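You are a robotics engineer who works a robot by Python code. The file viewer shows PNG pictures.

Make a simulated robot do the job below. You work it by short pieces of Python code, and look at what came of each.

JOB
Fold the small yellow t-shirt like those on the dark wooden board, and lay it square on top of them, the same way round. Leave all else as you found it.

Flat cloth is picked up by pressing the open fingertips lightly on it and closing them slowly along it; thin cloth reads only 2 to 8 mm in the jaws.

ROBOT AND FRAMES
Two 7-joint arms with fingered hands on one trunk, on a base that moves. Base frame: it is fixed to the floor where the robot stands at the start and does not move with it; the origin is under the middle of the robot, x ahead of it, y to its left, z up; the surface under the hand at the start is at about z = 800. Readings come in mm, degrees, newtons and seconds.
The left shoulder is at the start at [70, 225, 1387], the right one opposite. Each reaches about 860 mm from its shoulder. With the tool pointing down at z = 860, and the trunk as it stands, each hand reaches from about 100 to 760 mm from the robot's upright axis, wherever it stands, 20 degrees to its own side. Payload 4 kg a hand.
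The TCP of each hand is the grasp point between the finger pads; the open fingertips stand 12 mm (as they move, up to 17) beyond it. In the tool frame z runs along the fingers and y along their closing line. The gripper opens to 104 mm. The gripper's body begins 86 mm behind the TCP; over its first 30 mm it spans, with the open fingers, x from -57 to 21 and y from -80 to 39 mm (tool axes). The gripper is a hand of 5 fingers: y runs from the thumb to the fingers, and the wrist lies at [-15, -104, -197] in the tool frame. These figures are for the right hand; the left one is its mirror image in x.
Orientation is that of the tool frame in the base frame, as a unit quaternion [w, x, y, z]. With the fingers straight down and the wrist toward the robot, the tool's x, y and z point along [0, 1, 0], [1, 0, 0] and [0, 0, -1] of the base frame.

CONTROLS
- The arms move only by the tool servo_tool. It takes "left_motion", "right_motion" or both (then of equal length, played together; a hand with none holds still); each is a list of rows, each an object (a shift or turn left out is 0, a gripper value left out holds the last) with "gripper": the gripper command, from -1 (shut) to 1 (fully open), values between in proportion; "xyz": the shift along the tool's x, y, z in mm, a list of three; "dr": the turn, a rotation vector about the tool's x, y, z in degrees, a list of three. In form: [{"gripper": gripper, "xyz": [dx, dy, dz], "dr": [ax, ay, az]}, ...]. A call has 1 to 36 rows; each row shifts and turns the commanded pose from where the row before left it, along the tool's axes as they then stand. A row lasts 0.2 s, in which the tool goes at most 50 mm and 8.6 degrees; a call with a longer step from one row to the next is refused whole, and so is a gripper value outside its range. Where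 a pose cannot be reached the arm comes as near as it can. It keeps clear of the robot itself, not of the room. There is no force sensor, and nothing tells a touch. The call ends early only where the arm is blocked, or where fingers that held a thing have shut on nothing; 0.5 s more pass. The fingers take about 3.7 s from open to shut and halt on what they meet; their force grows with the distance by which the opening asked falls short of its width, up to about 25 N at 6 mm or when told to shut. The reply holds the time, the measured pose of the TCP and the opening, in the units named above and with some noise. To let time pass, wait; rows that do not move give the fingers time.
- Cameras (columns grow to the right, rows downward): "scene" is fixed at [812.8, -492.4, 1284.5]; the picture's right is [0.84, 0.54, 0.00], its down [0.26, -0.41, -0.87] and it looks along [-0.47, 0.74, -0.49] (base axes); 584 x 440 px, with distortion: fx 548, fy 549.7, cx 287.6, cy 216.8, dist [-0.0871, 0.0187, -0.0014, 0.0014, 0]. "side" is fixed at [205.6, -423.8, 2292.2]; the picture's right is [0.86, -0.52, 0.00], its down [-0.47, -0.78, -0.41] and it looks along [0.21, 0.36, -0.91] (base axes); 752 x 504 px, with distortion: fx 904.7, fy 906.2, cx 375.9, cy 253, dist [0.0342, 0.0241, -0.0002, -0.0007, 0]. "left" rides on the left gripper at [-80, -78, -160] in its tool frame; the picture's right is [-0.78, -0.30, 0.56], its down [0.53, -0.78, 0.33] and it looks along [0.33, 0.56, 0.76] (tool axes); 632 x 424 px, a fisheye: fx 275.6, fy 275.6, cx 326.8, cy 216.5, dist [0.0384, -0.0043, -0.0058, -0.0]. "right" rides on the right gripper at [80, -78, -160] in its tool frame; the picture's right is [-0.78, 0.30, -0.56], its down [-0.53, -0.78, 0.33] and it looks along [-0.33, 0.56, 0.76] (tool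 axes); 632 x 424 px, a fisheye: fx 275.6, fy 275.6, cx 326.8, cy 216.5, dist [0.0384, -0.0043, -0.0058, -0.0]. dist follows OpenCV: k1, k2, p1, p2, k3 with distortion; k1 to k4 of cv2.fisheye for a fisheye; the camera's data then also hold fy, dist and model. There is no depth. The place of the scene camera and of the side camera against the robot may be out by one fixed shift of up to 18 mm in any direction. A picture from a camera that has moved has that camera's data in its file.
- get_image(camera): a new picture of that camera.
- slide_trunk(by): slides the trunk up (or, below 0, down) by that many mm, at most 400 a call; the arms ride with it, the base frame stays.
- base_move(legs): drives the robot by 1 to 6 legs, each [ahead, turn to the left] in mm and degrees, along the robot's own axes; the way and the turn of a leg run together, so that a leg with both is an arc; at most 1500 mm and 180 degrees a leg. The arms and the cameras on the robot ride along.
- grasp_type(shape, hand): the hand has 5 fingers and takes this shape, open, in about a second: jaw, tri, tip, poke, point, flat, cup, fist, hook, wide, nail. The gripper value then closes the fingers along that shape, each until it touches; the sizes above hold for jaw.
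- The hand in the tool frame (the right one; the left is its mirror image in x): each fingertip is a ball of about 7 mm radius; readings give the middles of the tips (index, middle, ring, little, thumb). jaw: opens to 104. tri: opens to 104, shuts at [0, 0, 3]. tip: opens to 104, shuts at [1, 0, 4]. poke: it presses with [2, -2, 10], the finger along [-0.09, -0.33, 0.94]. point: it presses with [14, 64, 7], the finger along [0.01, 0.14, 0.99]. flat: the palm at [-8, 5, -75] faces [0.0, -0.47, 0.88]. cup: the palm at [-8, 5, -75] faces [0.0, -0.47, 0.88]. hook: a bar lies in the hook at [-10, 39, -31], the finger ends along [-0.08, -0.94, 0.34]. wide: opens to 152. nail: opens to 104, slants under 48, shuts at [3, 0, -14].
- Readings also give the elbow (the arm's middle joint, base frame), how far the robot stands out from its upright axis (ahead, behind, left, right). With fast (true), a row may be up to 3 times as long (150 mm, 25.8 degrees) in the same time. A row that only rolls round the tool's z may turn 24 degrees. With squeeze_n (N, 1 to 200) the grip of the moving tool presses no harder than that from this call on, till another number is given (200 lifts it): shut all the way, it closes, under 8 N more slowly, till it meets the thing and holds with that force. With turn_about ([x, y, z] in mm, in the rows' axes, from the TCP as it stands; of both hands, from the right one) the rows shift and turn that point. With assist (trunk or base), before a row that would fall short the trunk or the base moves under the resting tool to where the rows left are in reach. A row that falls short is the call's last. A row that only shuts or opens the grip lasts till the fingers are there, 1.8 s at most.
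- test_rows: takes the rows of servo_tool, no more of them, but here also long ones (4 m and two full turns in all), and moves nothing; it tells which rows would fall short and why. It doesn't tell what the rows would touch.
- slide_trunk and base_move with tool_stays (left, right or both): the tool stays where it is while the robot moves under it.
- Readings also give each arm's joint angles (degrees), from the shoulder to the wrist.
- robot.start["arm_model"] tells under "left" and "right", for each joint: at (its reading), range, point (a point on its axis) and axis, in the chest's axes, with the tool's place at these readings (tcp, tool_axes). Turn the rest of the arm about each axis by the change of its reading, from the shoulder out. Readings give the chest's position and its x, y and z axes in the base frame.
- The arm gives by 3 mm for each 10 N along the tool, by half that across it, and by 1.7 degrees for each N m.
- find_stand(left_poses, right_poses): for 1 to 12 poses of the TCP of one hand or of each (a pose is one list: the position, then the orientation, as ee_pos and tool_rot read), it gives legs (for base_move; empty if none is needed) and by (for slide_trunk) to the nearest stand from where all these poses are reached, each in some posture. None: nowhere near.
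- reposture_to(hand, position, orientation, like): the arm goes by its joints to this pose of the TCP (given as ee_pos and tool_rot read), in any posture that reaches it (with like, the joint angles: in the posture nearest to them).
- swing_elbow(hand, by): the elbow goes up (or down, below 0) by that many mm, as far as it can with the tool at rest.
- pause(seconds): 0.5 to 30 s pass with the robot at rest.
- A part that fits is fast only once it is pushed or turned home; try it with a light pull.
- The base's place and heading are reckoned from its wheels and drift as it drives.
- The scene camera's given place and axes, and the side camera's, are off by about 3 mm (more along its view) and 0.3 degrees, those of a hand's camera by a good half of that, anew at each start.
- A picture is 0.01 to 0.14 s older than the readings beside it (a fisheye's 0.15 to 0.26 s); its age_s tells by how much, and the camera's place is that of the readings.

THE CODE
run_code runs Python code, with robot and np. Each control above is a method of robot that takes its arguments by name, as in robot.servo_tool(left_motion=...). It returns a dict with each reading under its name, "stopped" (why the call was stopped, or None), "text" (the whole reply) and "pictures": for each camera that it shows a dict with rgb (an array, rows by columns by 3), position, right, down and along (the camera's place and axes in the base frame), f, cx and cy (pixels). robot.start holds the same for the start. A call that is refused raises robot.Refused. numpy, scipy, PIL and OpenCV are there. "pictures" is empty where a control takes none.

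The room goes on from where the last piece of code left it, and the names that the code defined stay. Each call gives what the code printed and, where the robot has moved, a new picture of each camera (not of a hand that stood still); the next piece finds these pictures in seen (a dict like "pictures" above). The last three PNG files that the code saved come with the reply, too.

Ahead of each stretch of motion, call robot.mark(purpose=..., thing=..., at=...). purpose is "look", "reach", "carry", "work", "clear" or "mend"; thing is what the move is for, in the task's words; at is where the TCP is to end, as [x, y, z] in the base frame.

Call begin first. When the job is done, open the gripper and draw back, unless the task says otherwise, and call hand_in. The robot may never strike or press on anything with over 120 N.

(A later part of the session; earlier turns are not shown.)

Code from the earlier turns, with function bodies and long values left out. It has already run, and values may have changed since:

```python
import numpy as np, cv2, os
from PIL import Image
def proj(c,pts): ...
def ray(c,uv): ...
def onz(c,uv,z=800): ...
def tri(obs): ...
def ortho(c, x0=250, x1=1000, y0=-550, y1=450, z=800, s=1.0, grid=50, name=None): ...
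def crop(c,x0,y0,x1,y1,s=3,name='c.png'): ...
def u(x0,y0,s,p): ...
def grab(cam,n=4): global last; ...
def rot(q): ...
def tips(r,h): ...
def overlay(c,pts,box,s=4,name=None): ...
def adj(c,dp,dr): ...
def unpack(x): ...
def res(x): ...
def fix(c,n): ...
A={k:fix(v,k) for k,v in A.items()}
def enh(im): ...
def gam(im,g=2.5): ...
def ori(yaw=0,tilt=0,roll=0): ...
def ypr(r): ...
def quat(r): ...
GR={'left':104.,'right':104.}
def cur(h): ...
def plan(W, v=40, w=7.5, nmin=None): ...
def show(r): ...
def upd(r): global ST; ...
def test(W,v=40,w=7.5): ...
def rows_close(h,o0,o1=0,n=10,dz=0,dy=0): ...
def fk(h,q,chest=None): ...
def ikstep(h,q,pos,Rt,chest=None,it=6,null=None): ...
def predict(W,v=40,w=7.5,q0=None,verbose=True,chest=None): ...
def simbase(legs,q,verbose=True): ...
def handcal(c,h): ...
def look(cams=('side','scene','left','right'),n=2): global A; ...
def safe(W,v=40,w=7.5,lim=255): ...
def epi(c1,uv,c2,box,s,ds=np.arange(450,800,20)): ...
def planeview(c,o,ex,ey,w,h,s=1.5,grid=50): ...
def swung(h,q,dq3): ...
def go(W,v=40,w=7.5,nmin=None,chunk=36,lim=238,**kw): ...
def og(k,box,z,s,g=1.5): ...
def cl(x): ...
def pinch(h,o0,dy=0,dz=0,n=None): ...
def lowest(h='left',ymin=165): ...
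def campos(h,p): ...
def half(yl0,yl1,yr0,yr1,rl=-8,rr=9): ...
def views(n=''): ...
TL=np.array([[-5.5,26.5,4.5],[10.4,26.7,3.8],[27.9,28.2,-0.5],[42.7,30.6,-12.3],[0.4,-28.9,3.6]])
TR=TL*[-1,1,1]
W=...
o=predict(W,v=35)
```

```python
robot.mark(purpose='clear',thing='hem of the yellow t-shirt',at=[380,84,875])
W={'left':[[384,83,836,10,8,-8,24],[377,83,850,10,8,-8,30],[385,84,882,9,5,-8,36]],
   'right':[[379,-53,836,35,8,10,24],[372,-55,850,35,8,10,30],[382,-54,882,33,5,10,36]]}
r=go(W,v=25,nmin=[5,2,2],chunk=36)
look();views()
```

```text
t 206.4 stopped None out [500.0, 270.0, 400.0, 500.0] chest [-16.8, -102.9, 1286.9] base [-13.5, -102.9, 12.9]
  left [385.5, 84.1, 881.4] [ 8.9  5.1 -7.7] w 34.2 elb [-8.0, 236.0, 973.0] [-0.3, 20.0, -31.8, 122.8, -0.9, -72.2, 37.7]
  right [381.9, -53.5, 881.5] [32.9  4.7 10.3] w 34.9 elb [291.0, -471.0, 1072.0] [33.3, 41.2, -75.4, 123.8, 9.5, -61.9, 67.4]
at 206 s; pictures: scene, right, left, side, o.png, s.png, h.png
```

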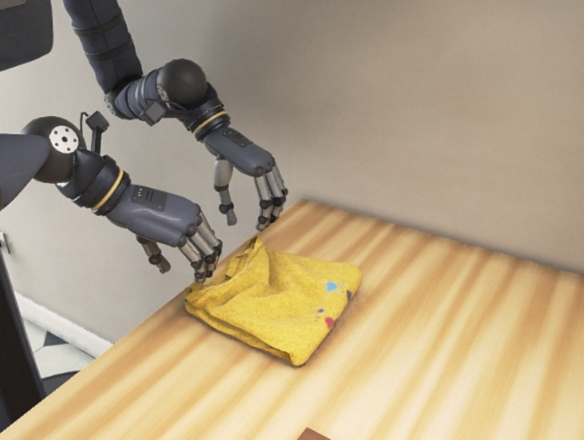

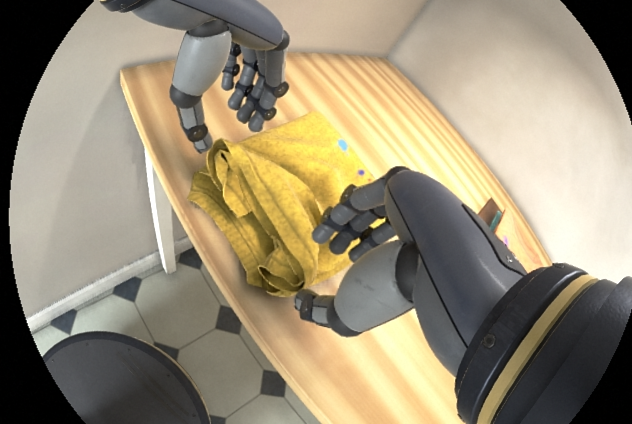

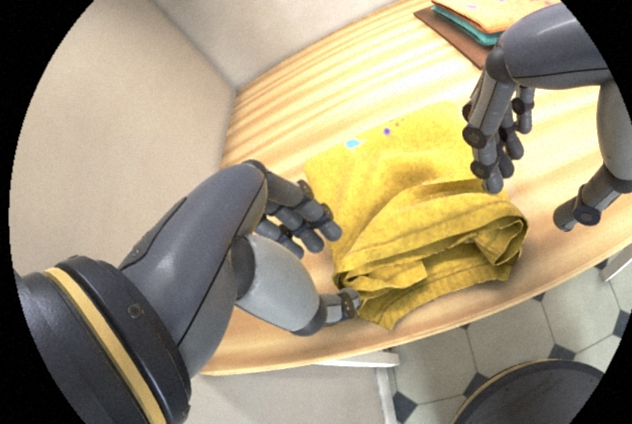

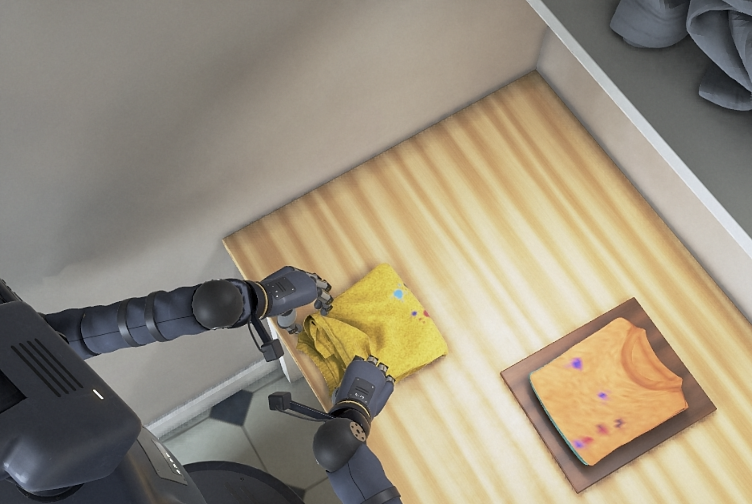

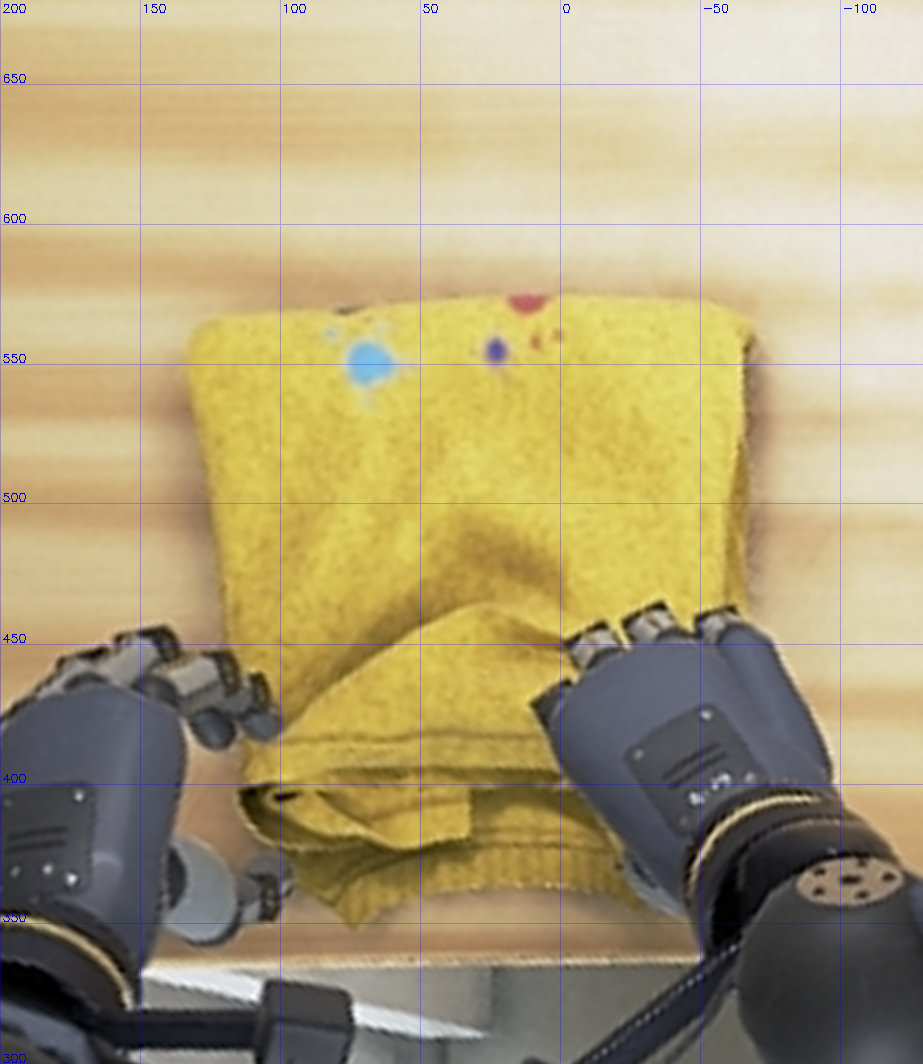

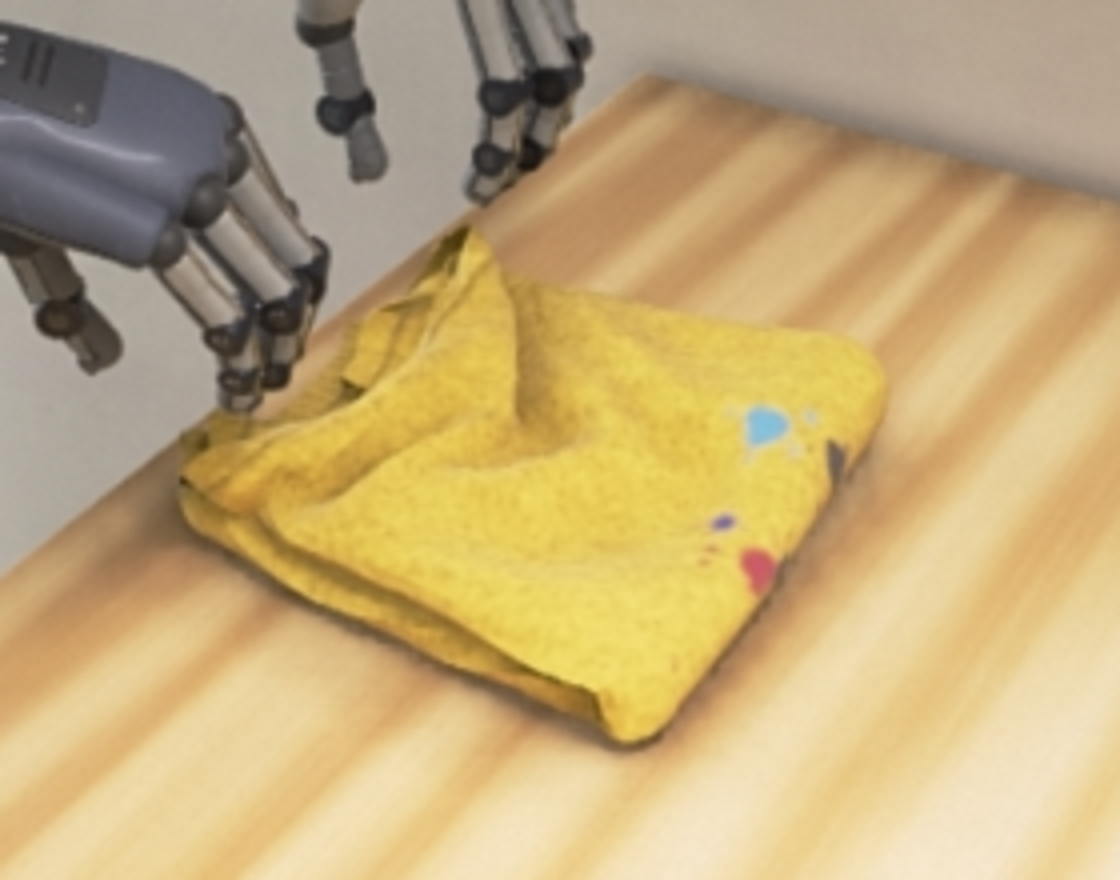

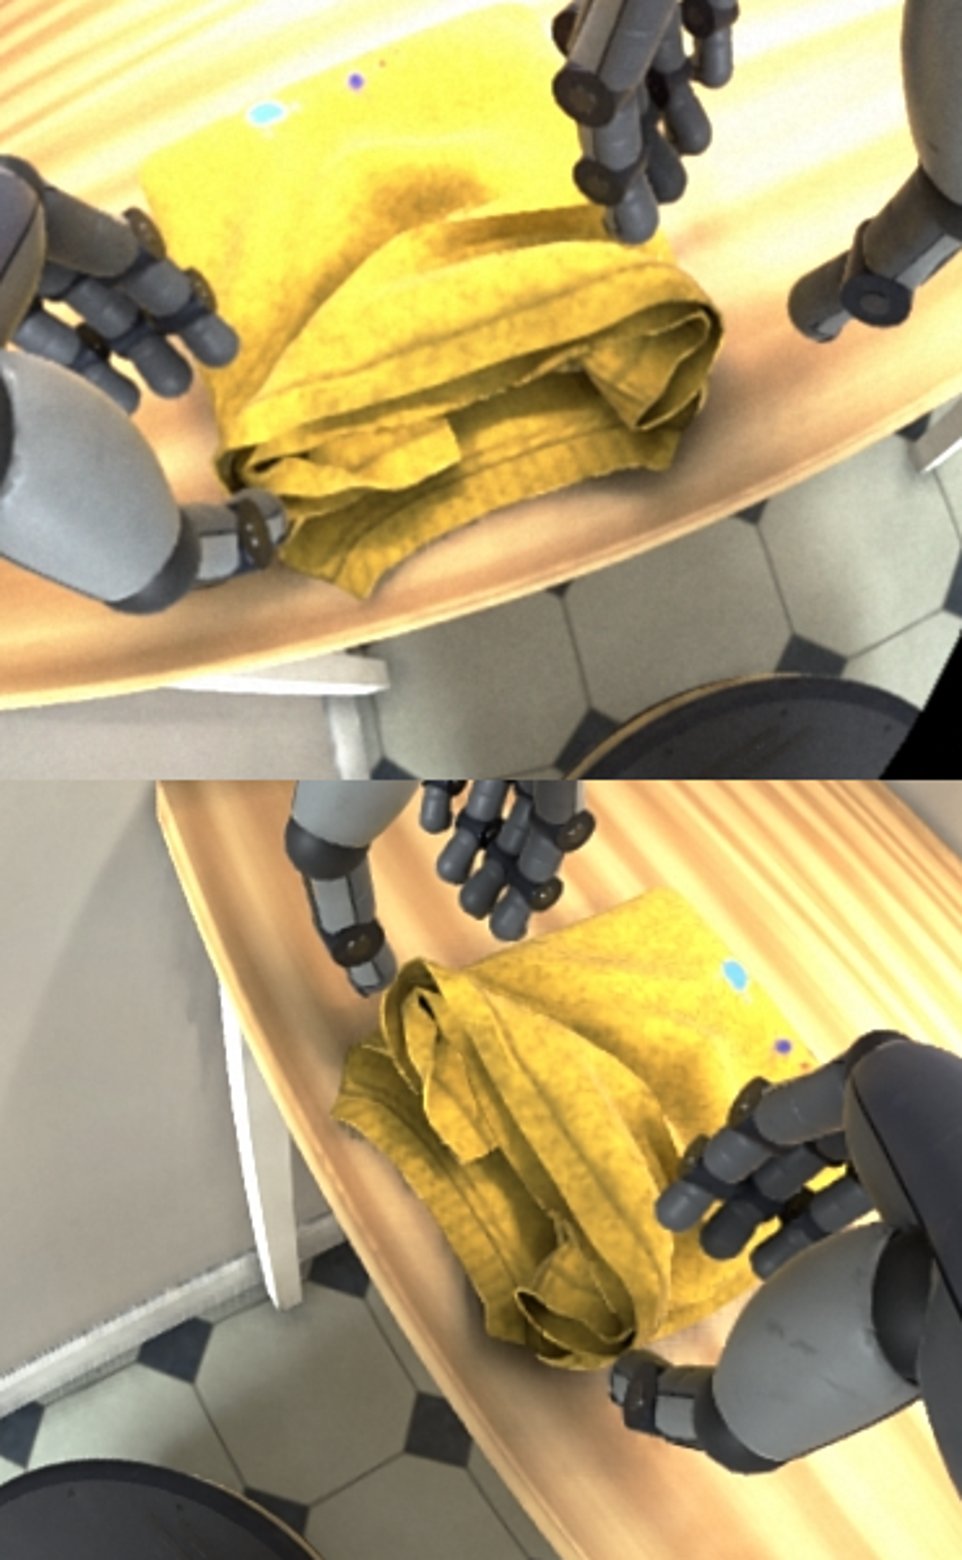

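```python
def hp(x,y,k):
    # pixel in h.png of views() -> camera pixel
    return (250+x/2.6,100+y/2.6) if k=='left' else (60+x/2.6,70+(y-780)/2.6)
def sp(x,y): return (140+x/4,180+y/4)
def op(x,y,z=815): return proj(A['side'],np.array([[680-y/2.8,200-x/2.8,z]]))[0]
print('Lcorner',tri([(A['scene'],sp(468,228)),(A['right'],hp(422,958,'right')),(A['left'],hp(218,462,'left')),(A['side'],op(238,790))]))
print('Lflap tip',tri([(A['right'],hp(497,1148,'right')),(A['left'],hp(452,420,'left')),(A['side'],op(470,793))]))
print('Rcorner',tri([(A['scene'],sp(182,480)),(A['left'],hp(722,330,'left')),(A['right'],hp(632,1345,'right'))]))
print('Rflap tip',tri([(A['left'],hp(637,428,'left')),(A['right'],hp(518,1293,'right'))]))
print('pleat',tri([(A['scene'],sp(518,425)),(A['side'],op(480,603)),(A['left'],hp(420,228,'left'))]))
print('blue',tri([(A['scene'],sp(767,427)),(A['side'],op(368,364)),(A['left'],hp(267,113,'left')),(A['right'],hp(735,975,'right'))]))
print('violet',tri([(A['scene'],sp(723,522)),(A['side'],op(497,351)),(A['left'],hp(356,81,'left')),(A['right'],hp(783,1046,'right'))]))
print('red',tri([(A['scene'],sp(757,568)),(A['side'],op(527,302))]))
print('collar L',tri([(A['side'],op(355,926)),(A['left'],hp(365,598,'left')),(A['right'],hp(331,1112,'right'))]))
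print('collar R',tri([(A['left'],hp(668,470,'left')),(A['right'],hp(490,1340,'right'))]))
```

```text
Lcorner (array([393.8, 102. , 845.8]), [1.0, 1.1, 1.7, 1.8])
Lflap tip (array([394.9,  29.9, 815.6]), [0.4, 2.5, 2.6])
Rcorner (array([386.2, -61. , 828.1]), [1.4, 3.8, 2.7])
Rflap tip (array([364.5, -24.9, 829.5]), [0.0, 0.0])
pleat (array([464. ,  21.1, 828.6]), [4.5, 3.7, 6.3])
blue (array([545.3,  59.1, 836.6]), [0.7, 2.3, 2.4, 1.0])
violet (array([551.7,  17.5, 826.7]), [0.6, 1.5, 2.0, 1.0])
red (array([570.1,   9.4, 821.9]), [0.5, 0.5])
collar L (array([347.9,  74.7, 805.8]), [2.7, 2.4, 1.1])
collar R (array([352.4, -31.6, 814.9]), [0.1, 0.1])
at 206 s; pictures: none, as the robot has not moved
```

```python
W={'left':[[405,81,872,8,-8,-8,36],[405,80,848,8,-12,-8,36],[385,80,839,8,-12,-8,36],[363,80,836,8,-12,-8,36],[365,82,880,8,-10,-8,38]],
   'right':[[406,-47,868,30,-8,10,36],[406,-46,843,30,-12,10,36],[389,-46,837,30,-12,10,36],[372,-46,836,30,-12,10,36],[374,-45,880,30,-10,10,38]]}
v=[25,15,10,10,25]
o=safe(W,v=v);print(o['left']['E'][:,1].round())
print([np.linalg.norm(campos('left',l)-campos('right',r_)).round() for l,r_ in zip(W['left'],W['right'])])
robot.mark(purpose='work',thing='smooth the hem of the yellow t-shirt',at=[363,80,836])
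r=go(W,v=v,chunk=5,lim=250)
look();views()
```

```text
left n 11 elbow y 223.0 235.0 zmin 972.0 end [ 28. 235. 974.] q [  6.  18. -30. 121.  11. -89.  35.] margin [ 70.  38. 116.  23. 152.  26. 137.] err 0.0
right n 11 elbow y -449.0 -425.0 zmin 1063.0 end [ 322. -432. 1075.] q [ 40.  35. -75. 119.  28. -74.  66.] margin [104.  56.  70.  25. 133.  41. 106.] err 0.0
[231. 227. 225. 223. 224. 226. 228. 230. 231. 232. 235.]
[np.float64(53.0), np.float64(48.0), np.float64(47.0), np.float64(44.0), np.float64(47.0)]
t 207.7 stopped None out [520.0, 270.0, 370.0, 460.0] chest [-16.9, -102.9, 1287.0] base [-13.6, -102.9, 12.9]
  left [405.5, 80.1, 847.8] [  8.1 -12.2  -7.9] w 34.2 elb [60.0, 221.0, 974.0] [11.0, 14.7, -30.7, 108.1, 12.3, -84.4, 33.2]
  right [407.3, -46.0, 842.4] [ 29.9 -11.9  10. ] w 35.0 elb [322.0, -425.0, 1071.0] [40.0, 33.3, -74.4, 108.3, 31.0, -67.2, 60.2]
t 208.9 stopped None out [480.0, 270.0, 380.0, 460.0] chest [-17.6, -102.9, 1286.6] base [-13.5, -102.9, 12.9]
  left [367.8, 79.8, 837.1] [  8.1 -12.1  -7.9] w 34.2 elb [23.1, 228.0, 971.0] [4.7, 17.3, -30.9, 113.6, 10.6, -82.9, 34.4]
  right [376.9, -46.2, 836.4] [ 29.9 -11.9   9.9] w 35.0 elb [314.0, -428.0, 1064.0] [38.0, 33.6, -76.5, 112.0, 26.9, -68.7, 64.2]
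t 210.1 stopped None out [480.0, 270.0, 390.0, 470.0] chest [-17.2, -103.0, 1286.5] base [-13.6, -102.9, 12.9]
  left [364.8, 81.9, 880.7] [  8.1 -10.3  -8. ] w 36.4 elb [29.0, 232.0, 973.0] [5.9, 17.7, -29.7, 120.7, 11.4, -89.3, 34.9]
  right [374.4, -45.2, 879.8] [ 29.8 -10.   10.1] w 37.0 elb [320.0, -432.0, 1073.0] [39.7, 34.6, -74.3, 118.8, 28.0, -74.2, 65.5]
at 210 s; pictures: scene, right, left, side, o.png, s.png, h.png
```

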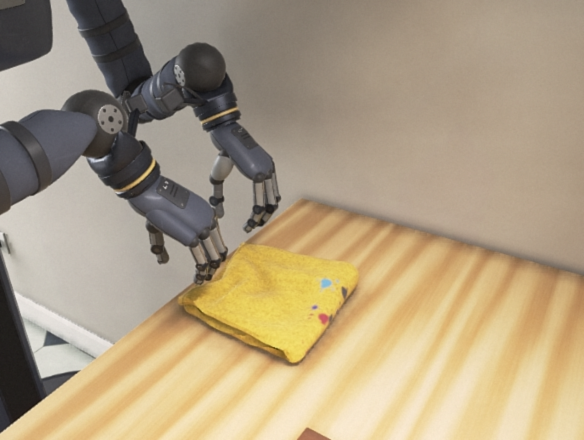

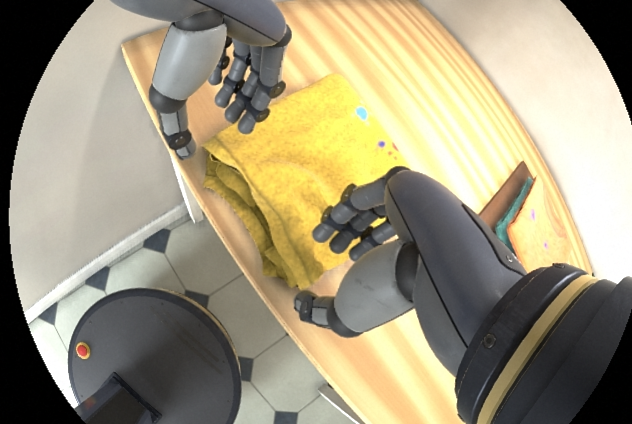

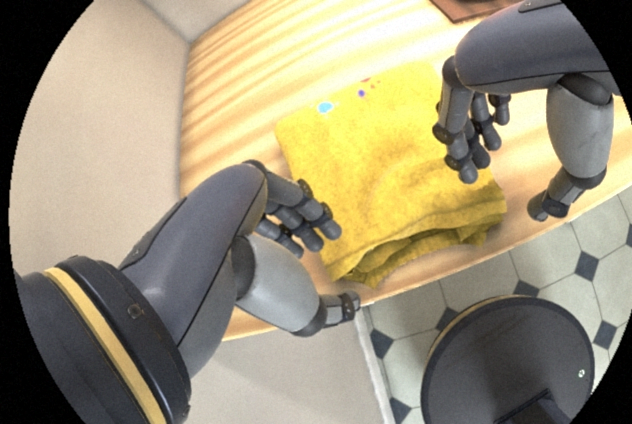

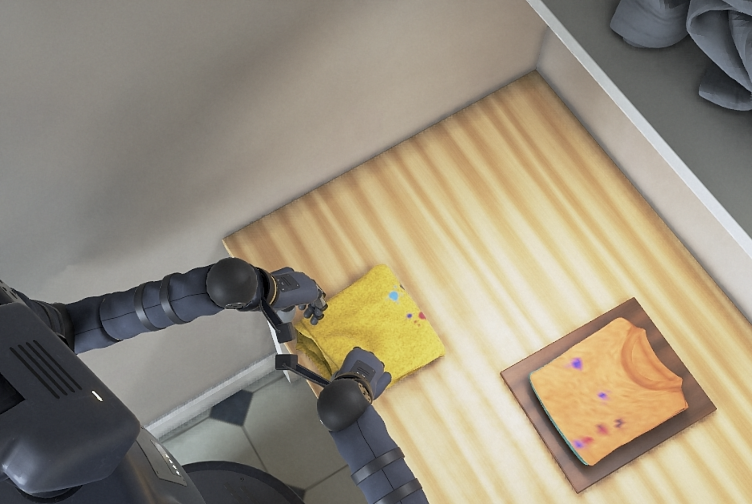

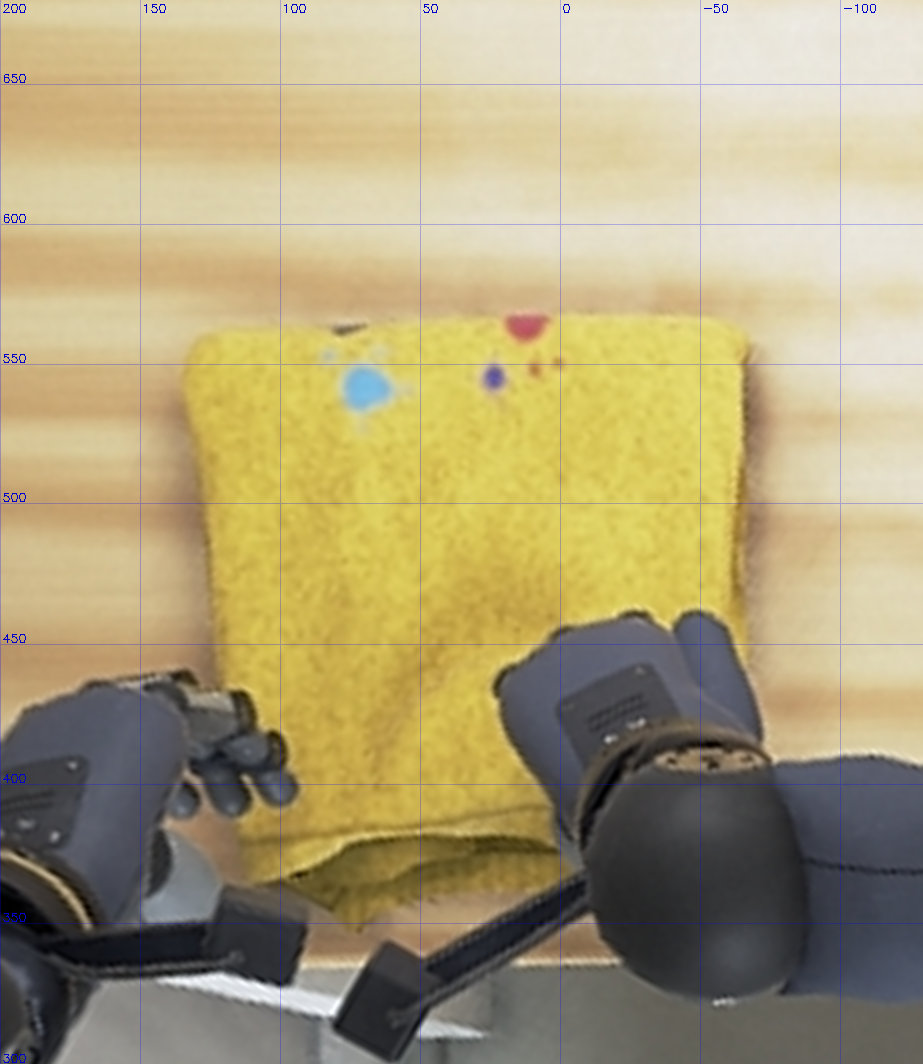

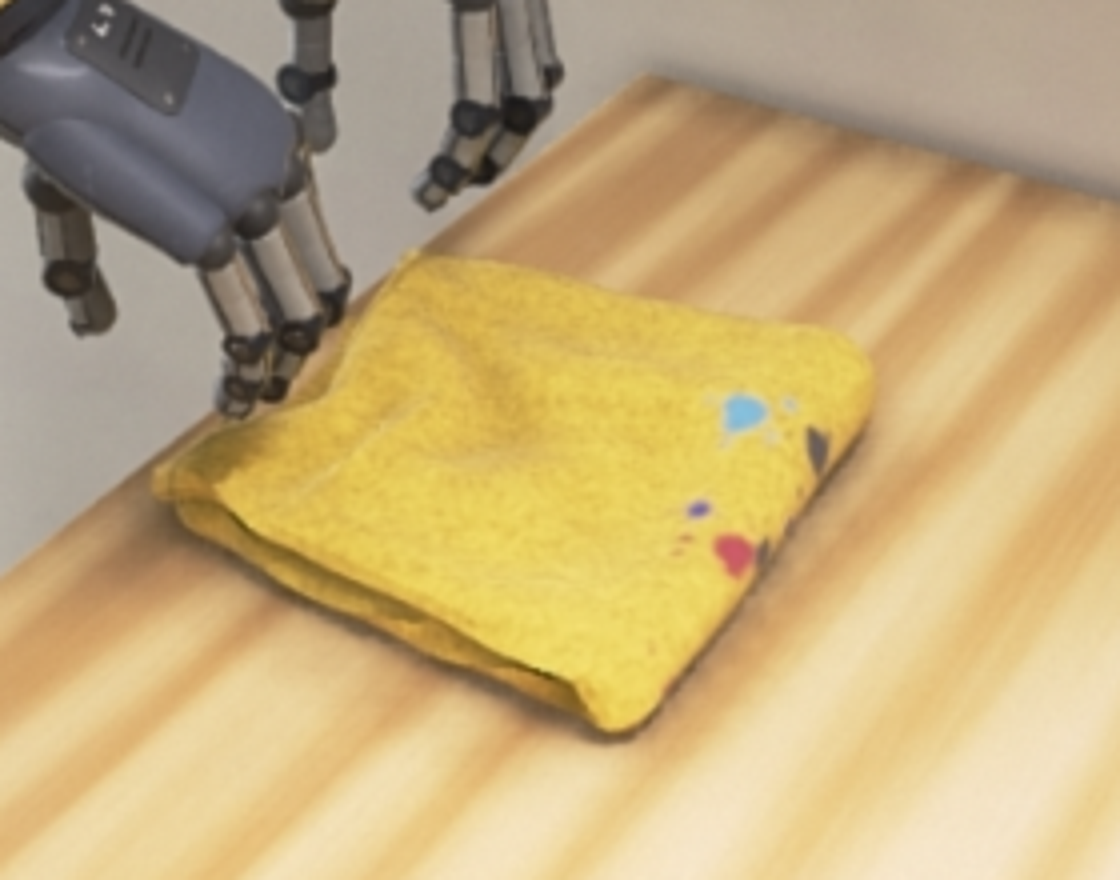

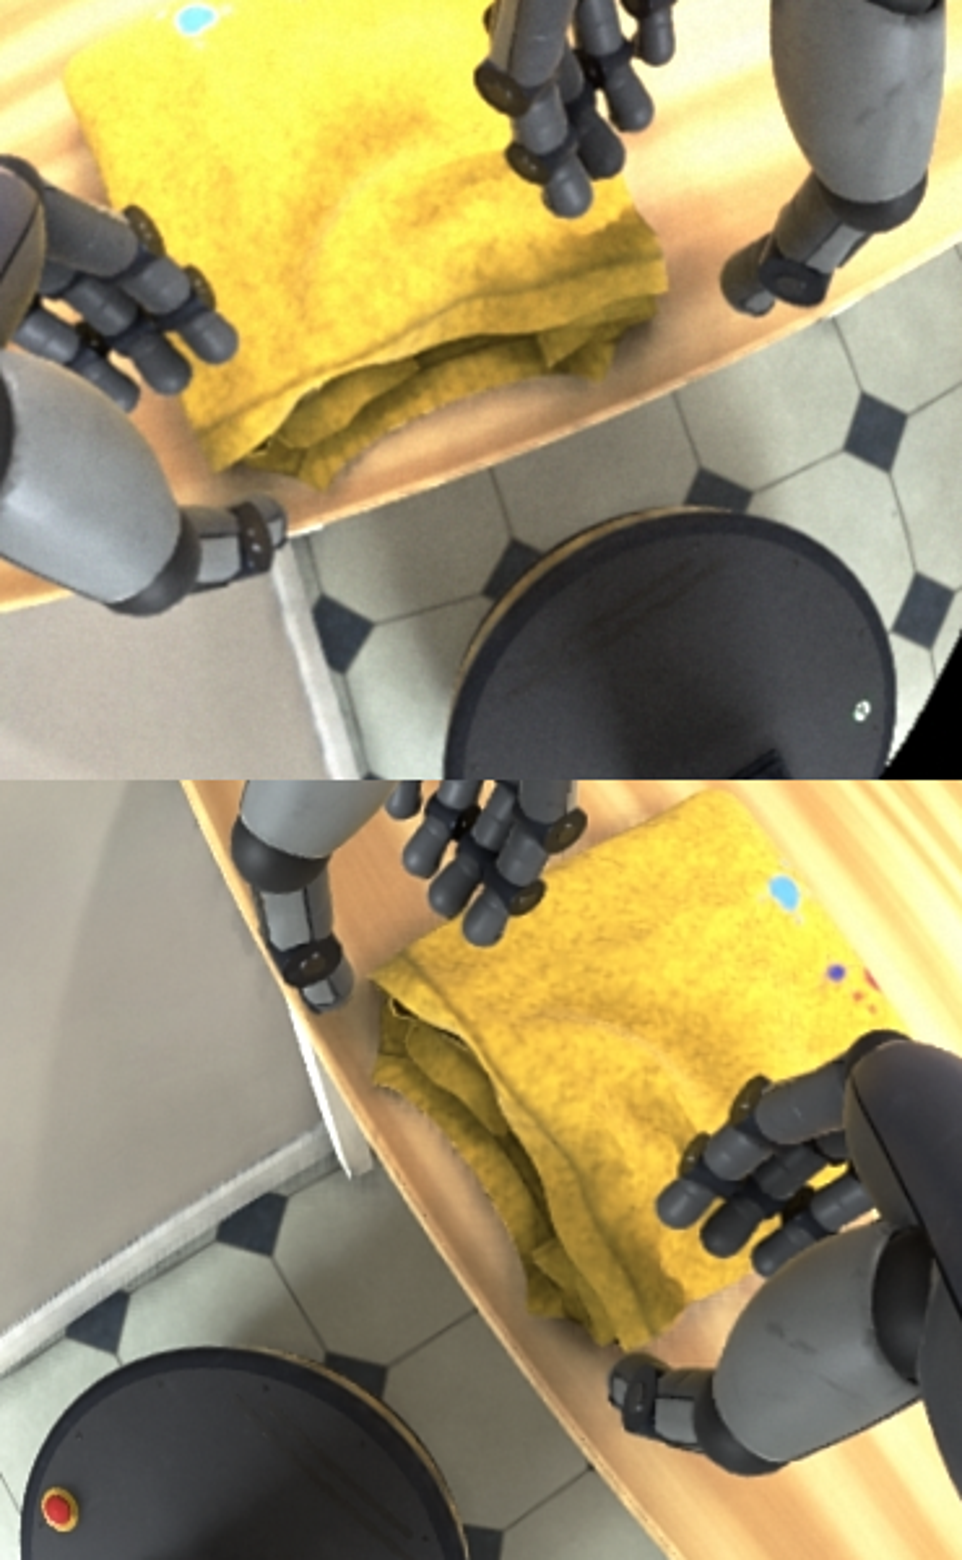

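```python
W={'left':[[470,93,892,5,-12,-10,42],[552,98,862,3,-14,-11,42],[554,98,819,3,-14,-11,42]],
   'right':[[478,-41,892,24,-11,12,42],[560,-33,862,18,-12,12,42],[561,-33,819,18,-12,12,42]]}
v=[40,35,14]
o=safe(W,v=v);print(o['left']['E'][:,1].round())
print([np.linalg.norm(campos('left',l)-campos('right',r_)).round() for l,r_ in zip(W['left'],W['right'])])
robot.mark(purpose='reach',thing='fold edge of the yellow t-shirt',at=[554,98,819])
r=go(W,v=v,chunk=5,lim=250)
print(tips(r,'left').round(1));print(tips(r,'right').round(1))
look()
def views2(sb=(180,400,170,450)):
    Image.fromarray(og('side',(300,680,-130,200),815,2.8,1.0)).save('o.png')
    Image.fromarray(A['scene']['rgb'][sb[0]:sb[1],sb[2]:sb[3]]).resize((4*(sb[3]-sb[2]),4*(sb[1]-sb[0])),Image.BICUBIC).save('s.png')
    Image.fromarray(np.vstack([gam(A['left']['rgb'],1.5)[100:400,250:620],gam(A['right']['rgb'],1.5)[70:370,60:430]])).resize((int(370*2.6),int(600*2.6)),Image.BICUBIC).save('h.png')
views2()
```

```text
left n 9 elbow y 197.0 229.0 zmin 978.0 end [ 189.  197. 1023.] q [ 34.   5. -28.  66.  23. -70.  18.] margin [ 78.  28. 118.  30. 141.  25. 140.] err 0.0
right n 9 elbow y -430.0 -363.0 zmin 1081.0 end [ 354. -363. 1081.] q [ 47.  23. -69.  75.  41. -57.  52.] margin [109.  46.  75.  30. 122.  43. 109.] err 0.0
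[229. 226. 222. 215. 207. 203. 201. 199. 197.]
[np.float64(58.0), np.float64(53.0), np.float64(53.0)]
t 212.3 stopped None out [660.0, 270.0, 350.0, 430.0] chest [-17.3, -102.9, 1287.2] base [-13.5, -102.9, 12.9]
  left [544.4, 98.2, 869.9] [  3.2 -13.6 -10.7] w 40.5 elb [189.0, 230.0, 1034.0] [36.3, 11.2, -34.6, 76.6, 28.1, -76.5, 25.6]
  right [552.8, -33.9, 870.3] [ 18.7 -11.7  11.9] w 40.6 elb [363.0, -379.0, 1098.0] [50.1, 26.3, -67.9, 84.5, 42.4, -63.6, 53.9]
t 213.6 stopped None out [680.0, 270.0, 340.0, 410.0] chest [-17.4, -102.9, 1287.3] base [-13.5, -102.9, 12.9]
  left [555.2, 98.7, 819.3] [  3.2 -13.6 -10.7] w 40.5 elb [193.0, 216.0, 1032.0] [36.1, 8.7, -35.3, 66.0, 27.3, -67.6, 22.3]
  right [561.7, -32.6, 819.5] [ 18.1 -12.1  11.8] w 40.7 elb [355.0, -362.0, 1082.0] [47.4, 22.8, -68.5, 74.9, 40.8, -57.2, 51.2]
[[582.7  93.5 810.4]
 [580.  109.8 806.5]
 [580.3 127.9 807.6]
 [584.1 144.1 815.5]
 [527.5  96.5 822.9]]
[[585.2 -17.8 810.7]
 [589.7 -33.7 808.5]
 [595.8 -49.1 808.8]
 [604.5 -65.  815.8]
 [535.2 -40.5 822. ]]
at 214 s; pictures: scene, right, left, side, o.png, s.png, h.png
```

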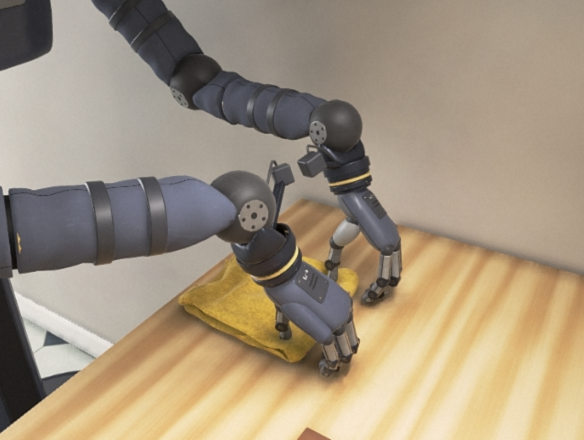

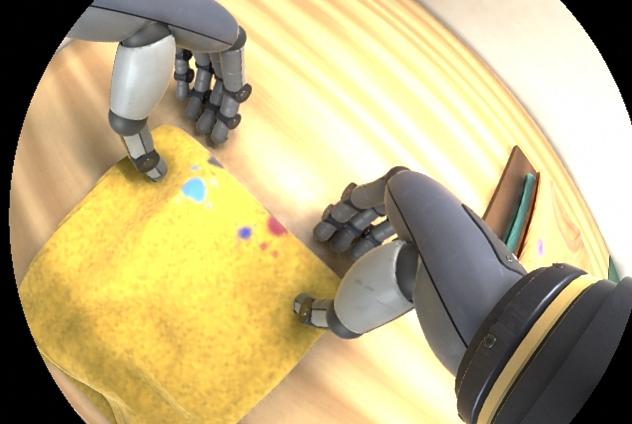

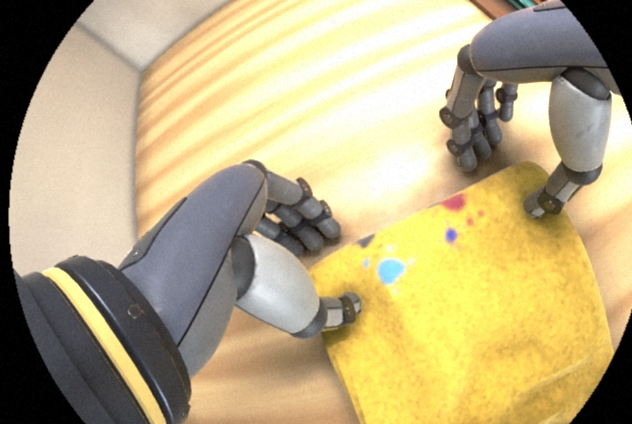

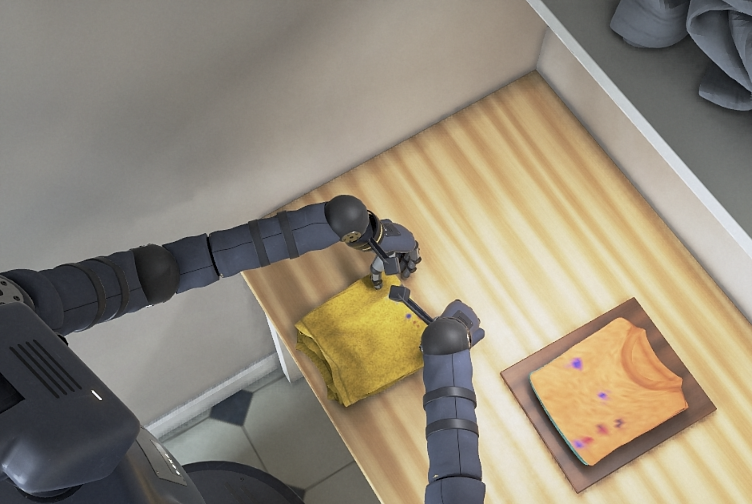

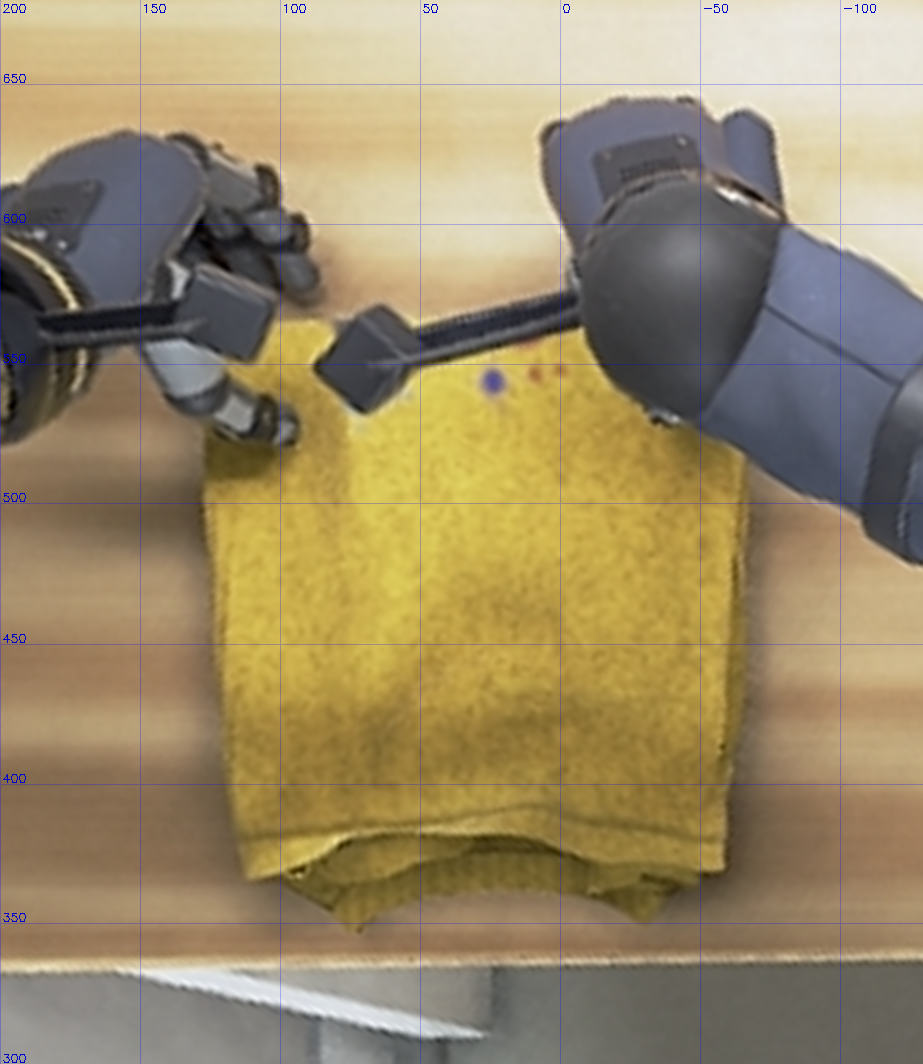

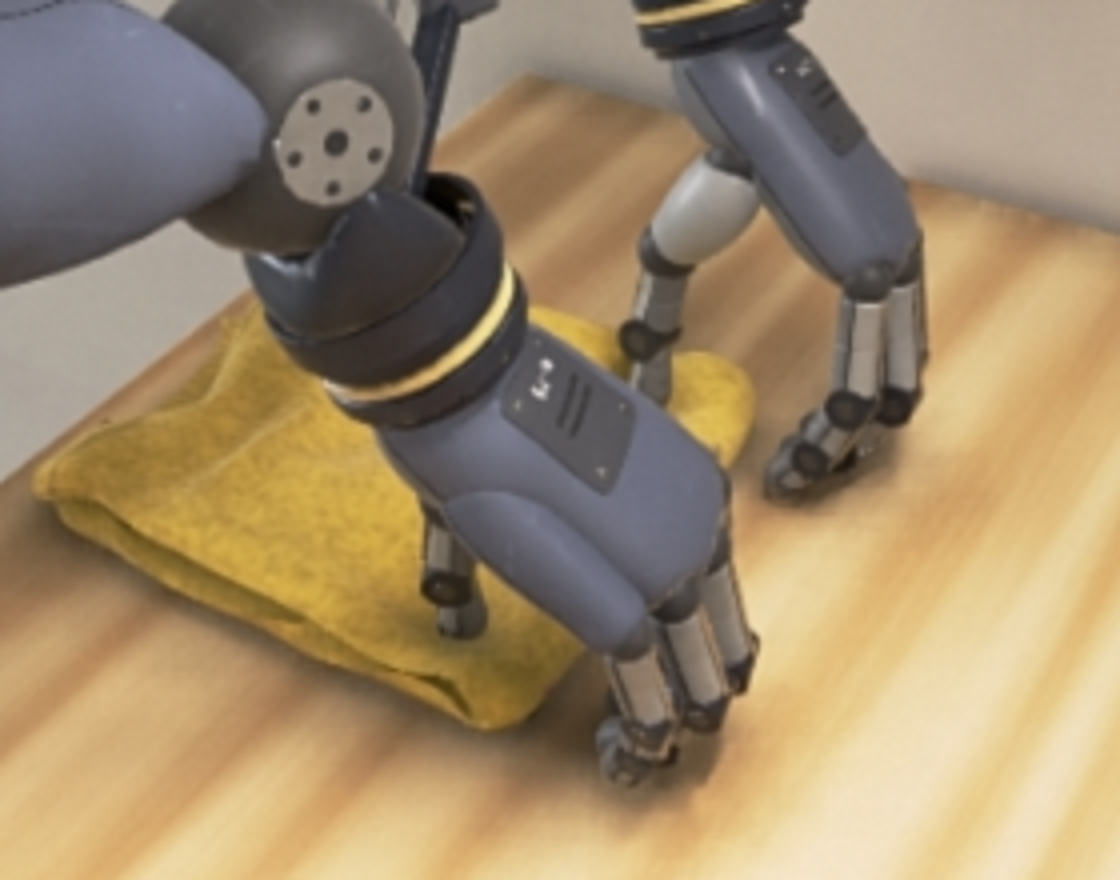

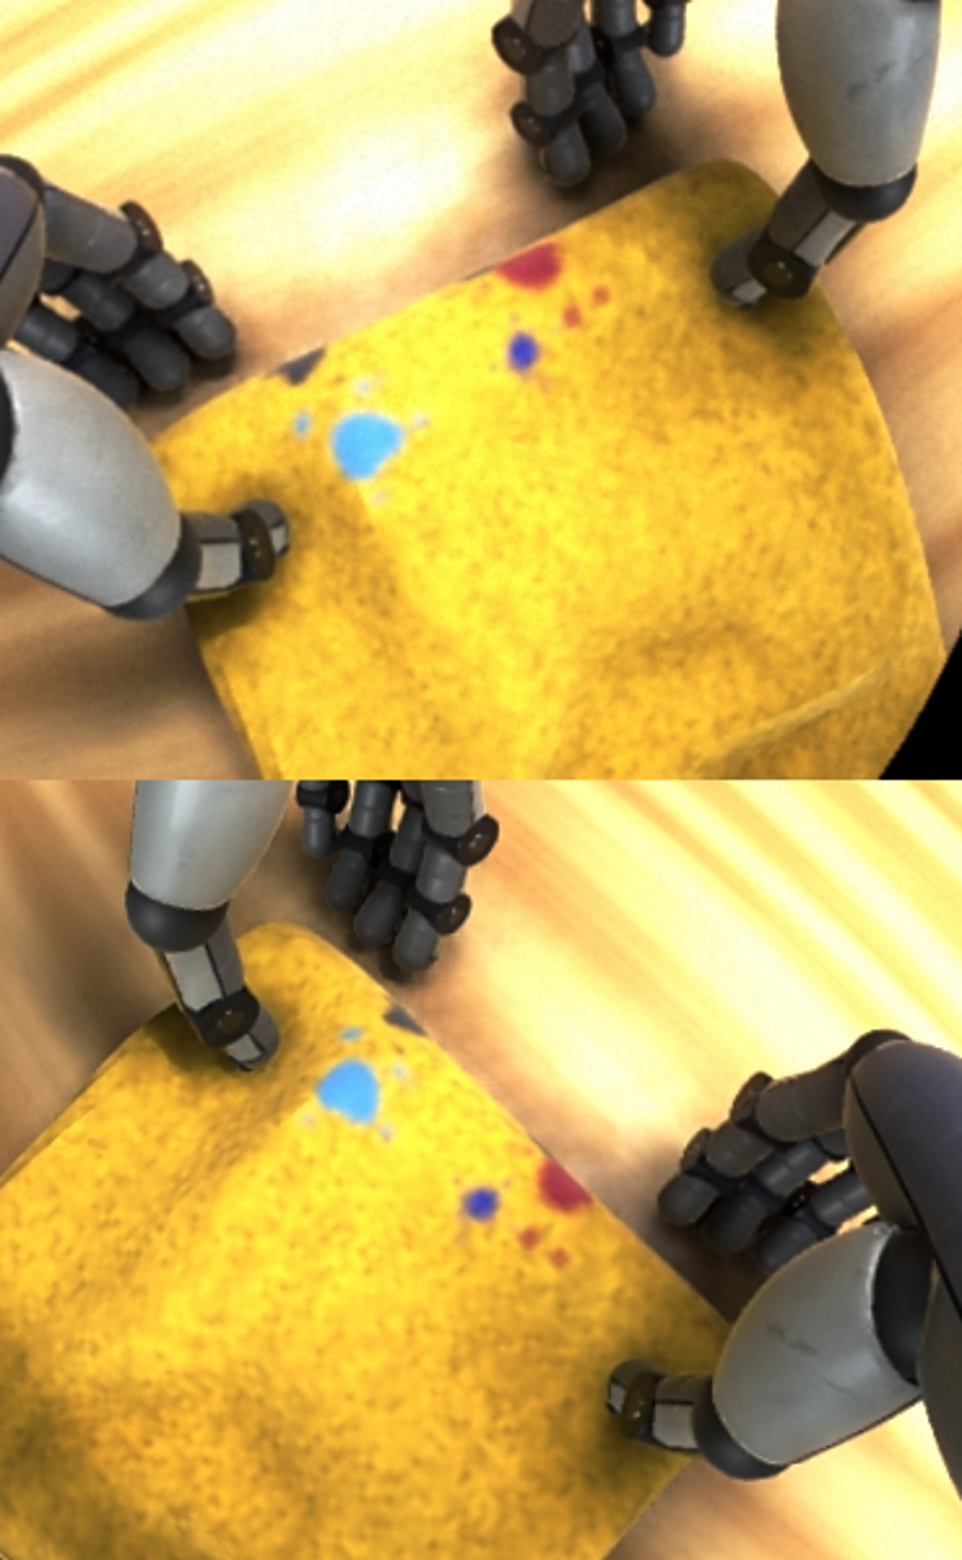

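```python
robot.mark(purpose='reach',thing='fold edge of the yellow t-shirt',at=[540,98,814])
W={'left':[[553,98.3,817,3,-14,-11,36],[540,97.7,813.5,3,-14,-11,0]],
   'right':[[559.5,-33.3,816,18,-12,12,36],[545,-35,813.3,18,-12,12,0]]}
rows=plan(W,v=40,nmin=[2,9])
for h in rows: rows[h].append({'gripper':-1})
r=upd(robot.servo_tool(**rows));GR['left']=GR['right']=0
print(tips(r,'left').round(1));print(tips(r,'right').round(1))
look();views2()
```

```text
t 216.5 stopped None out [660.0, 270.0, 350.0, 420.0] chest [-17.7, -103.2, 1287.3] base [-13.6, -102.9, 12.9]
  left [540.2, 97.1, 815.2] [  2.7 -14.2 -11.2] w 12.2 elb [181.0, 220.0, 1025.0] [33.9, 9.9, -35.2, 69.2, 27.8, -68.5, 22.4]
  right [545.6, -34.8, 815.2] [ 18.  -11.7  12.3] w 9.7 elb [347.0, -372.0, 1076.0] [45.3, 24.3, -68.5, 78.7, 38.5, -57.2, 53.7]
[[554.   89.9 808.8]
 [550.9 107.7 807.2]
 [546.4 124.2 807.9]
 [549.5 142.7 816. ]
 [537.3  94.6 817.6]]
[[553.7 -24.4 809.6]
 [559.3 -40.  807.1]
 [559.6 -58.1 807.3]
 [568.7 -74.4 815.2]
 [542.7 -33.2 817.6]]
at 217 s; pictures: scene, right, left, side, o.png, s.png, h.png
```

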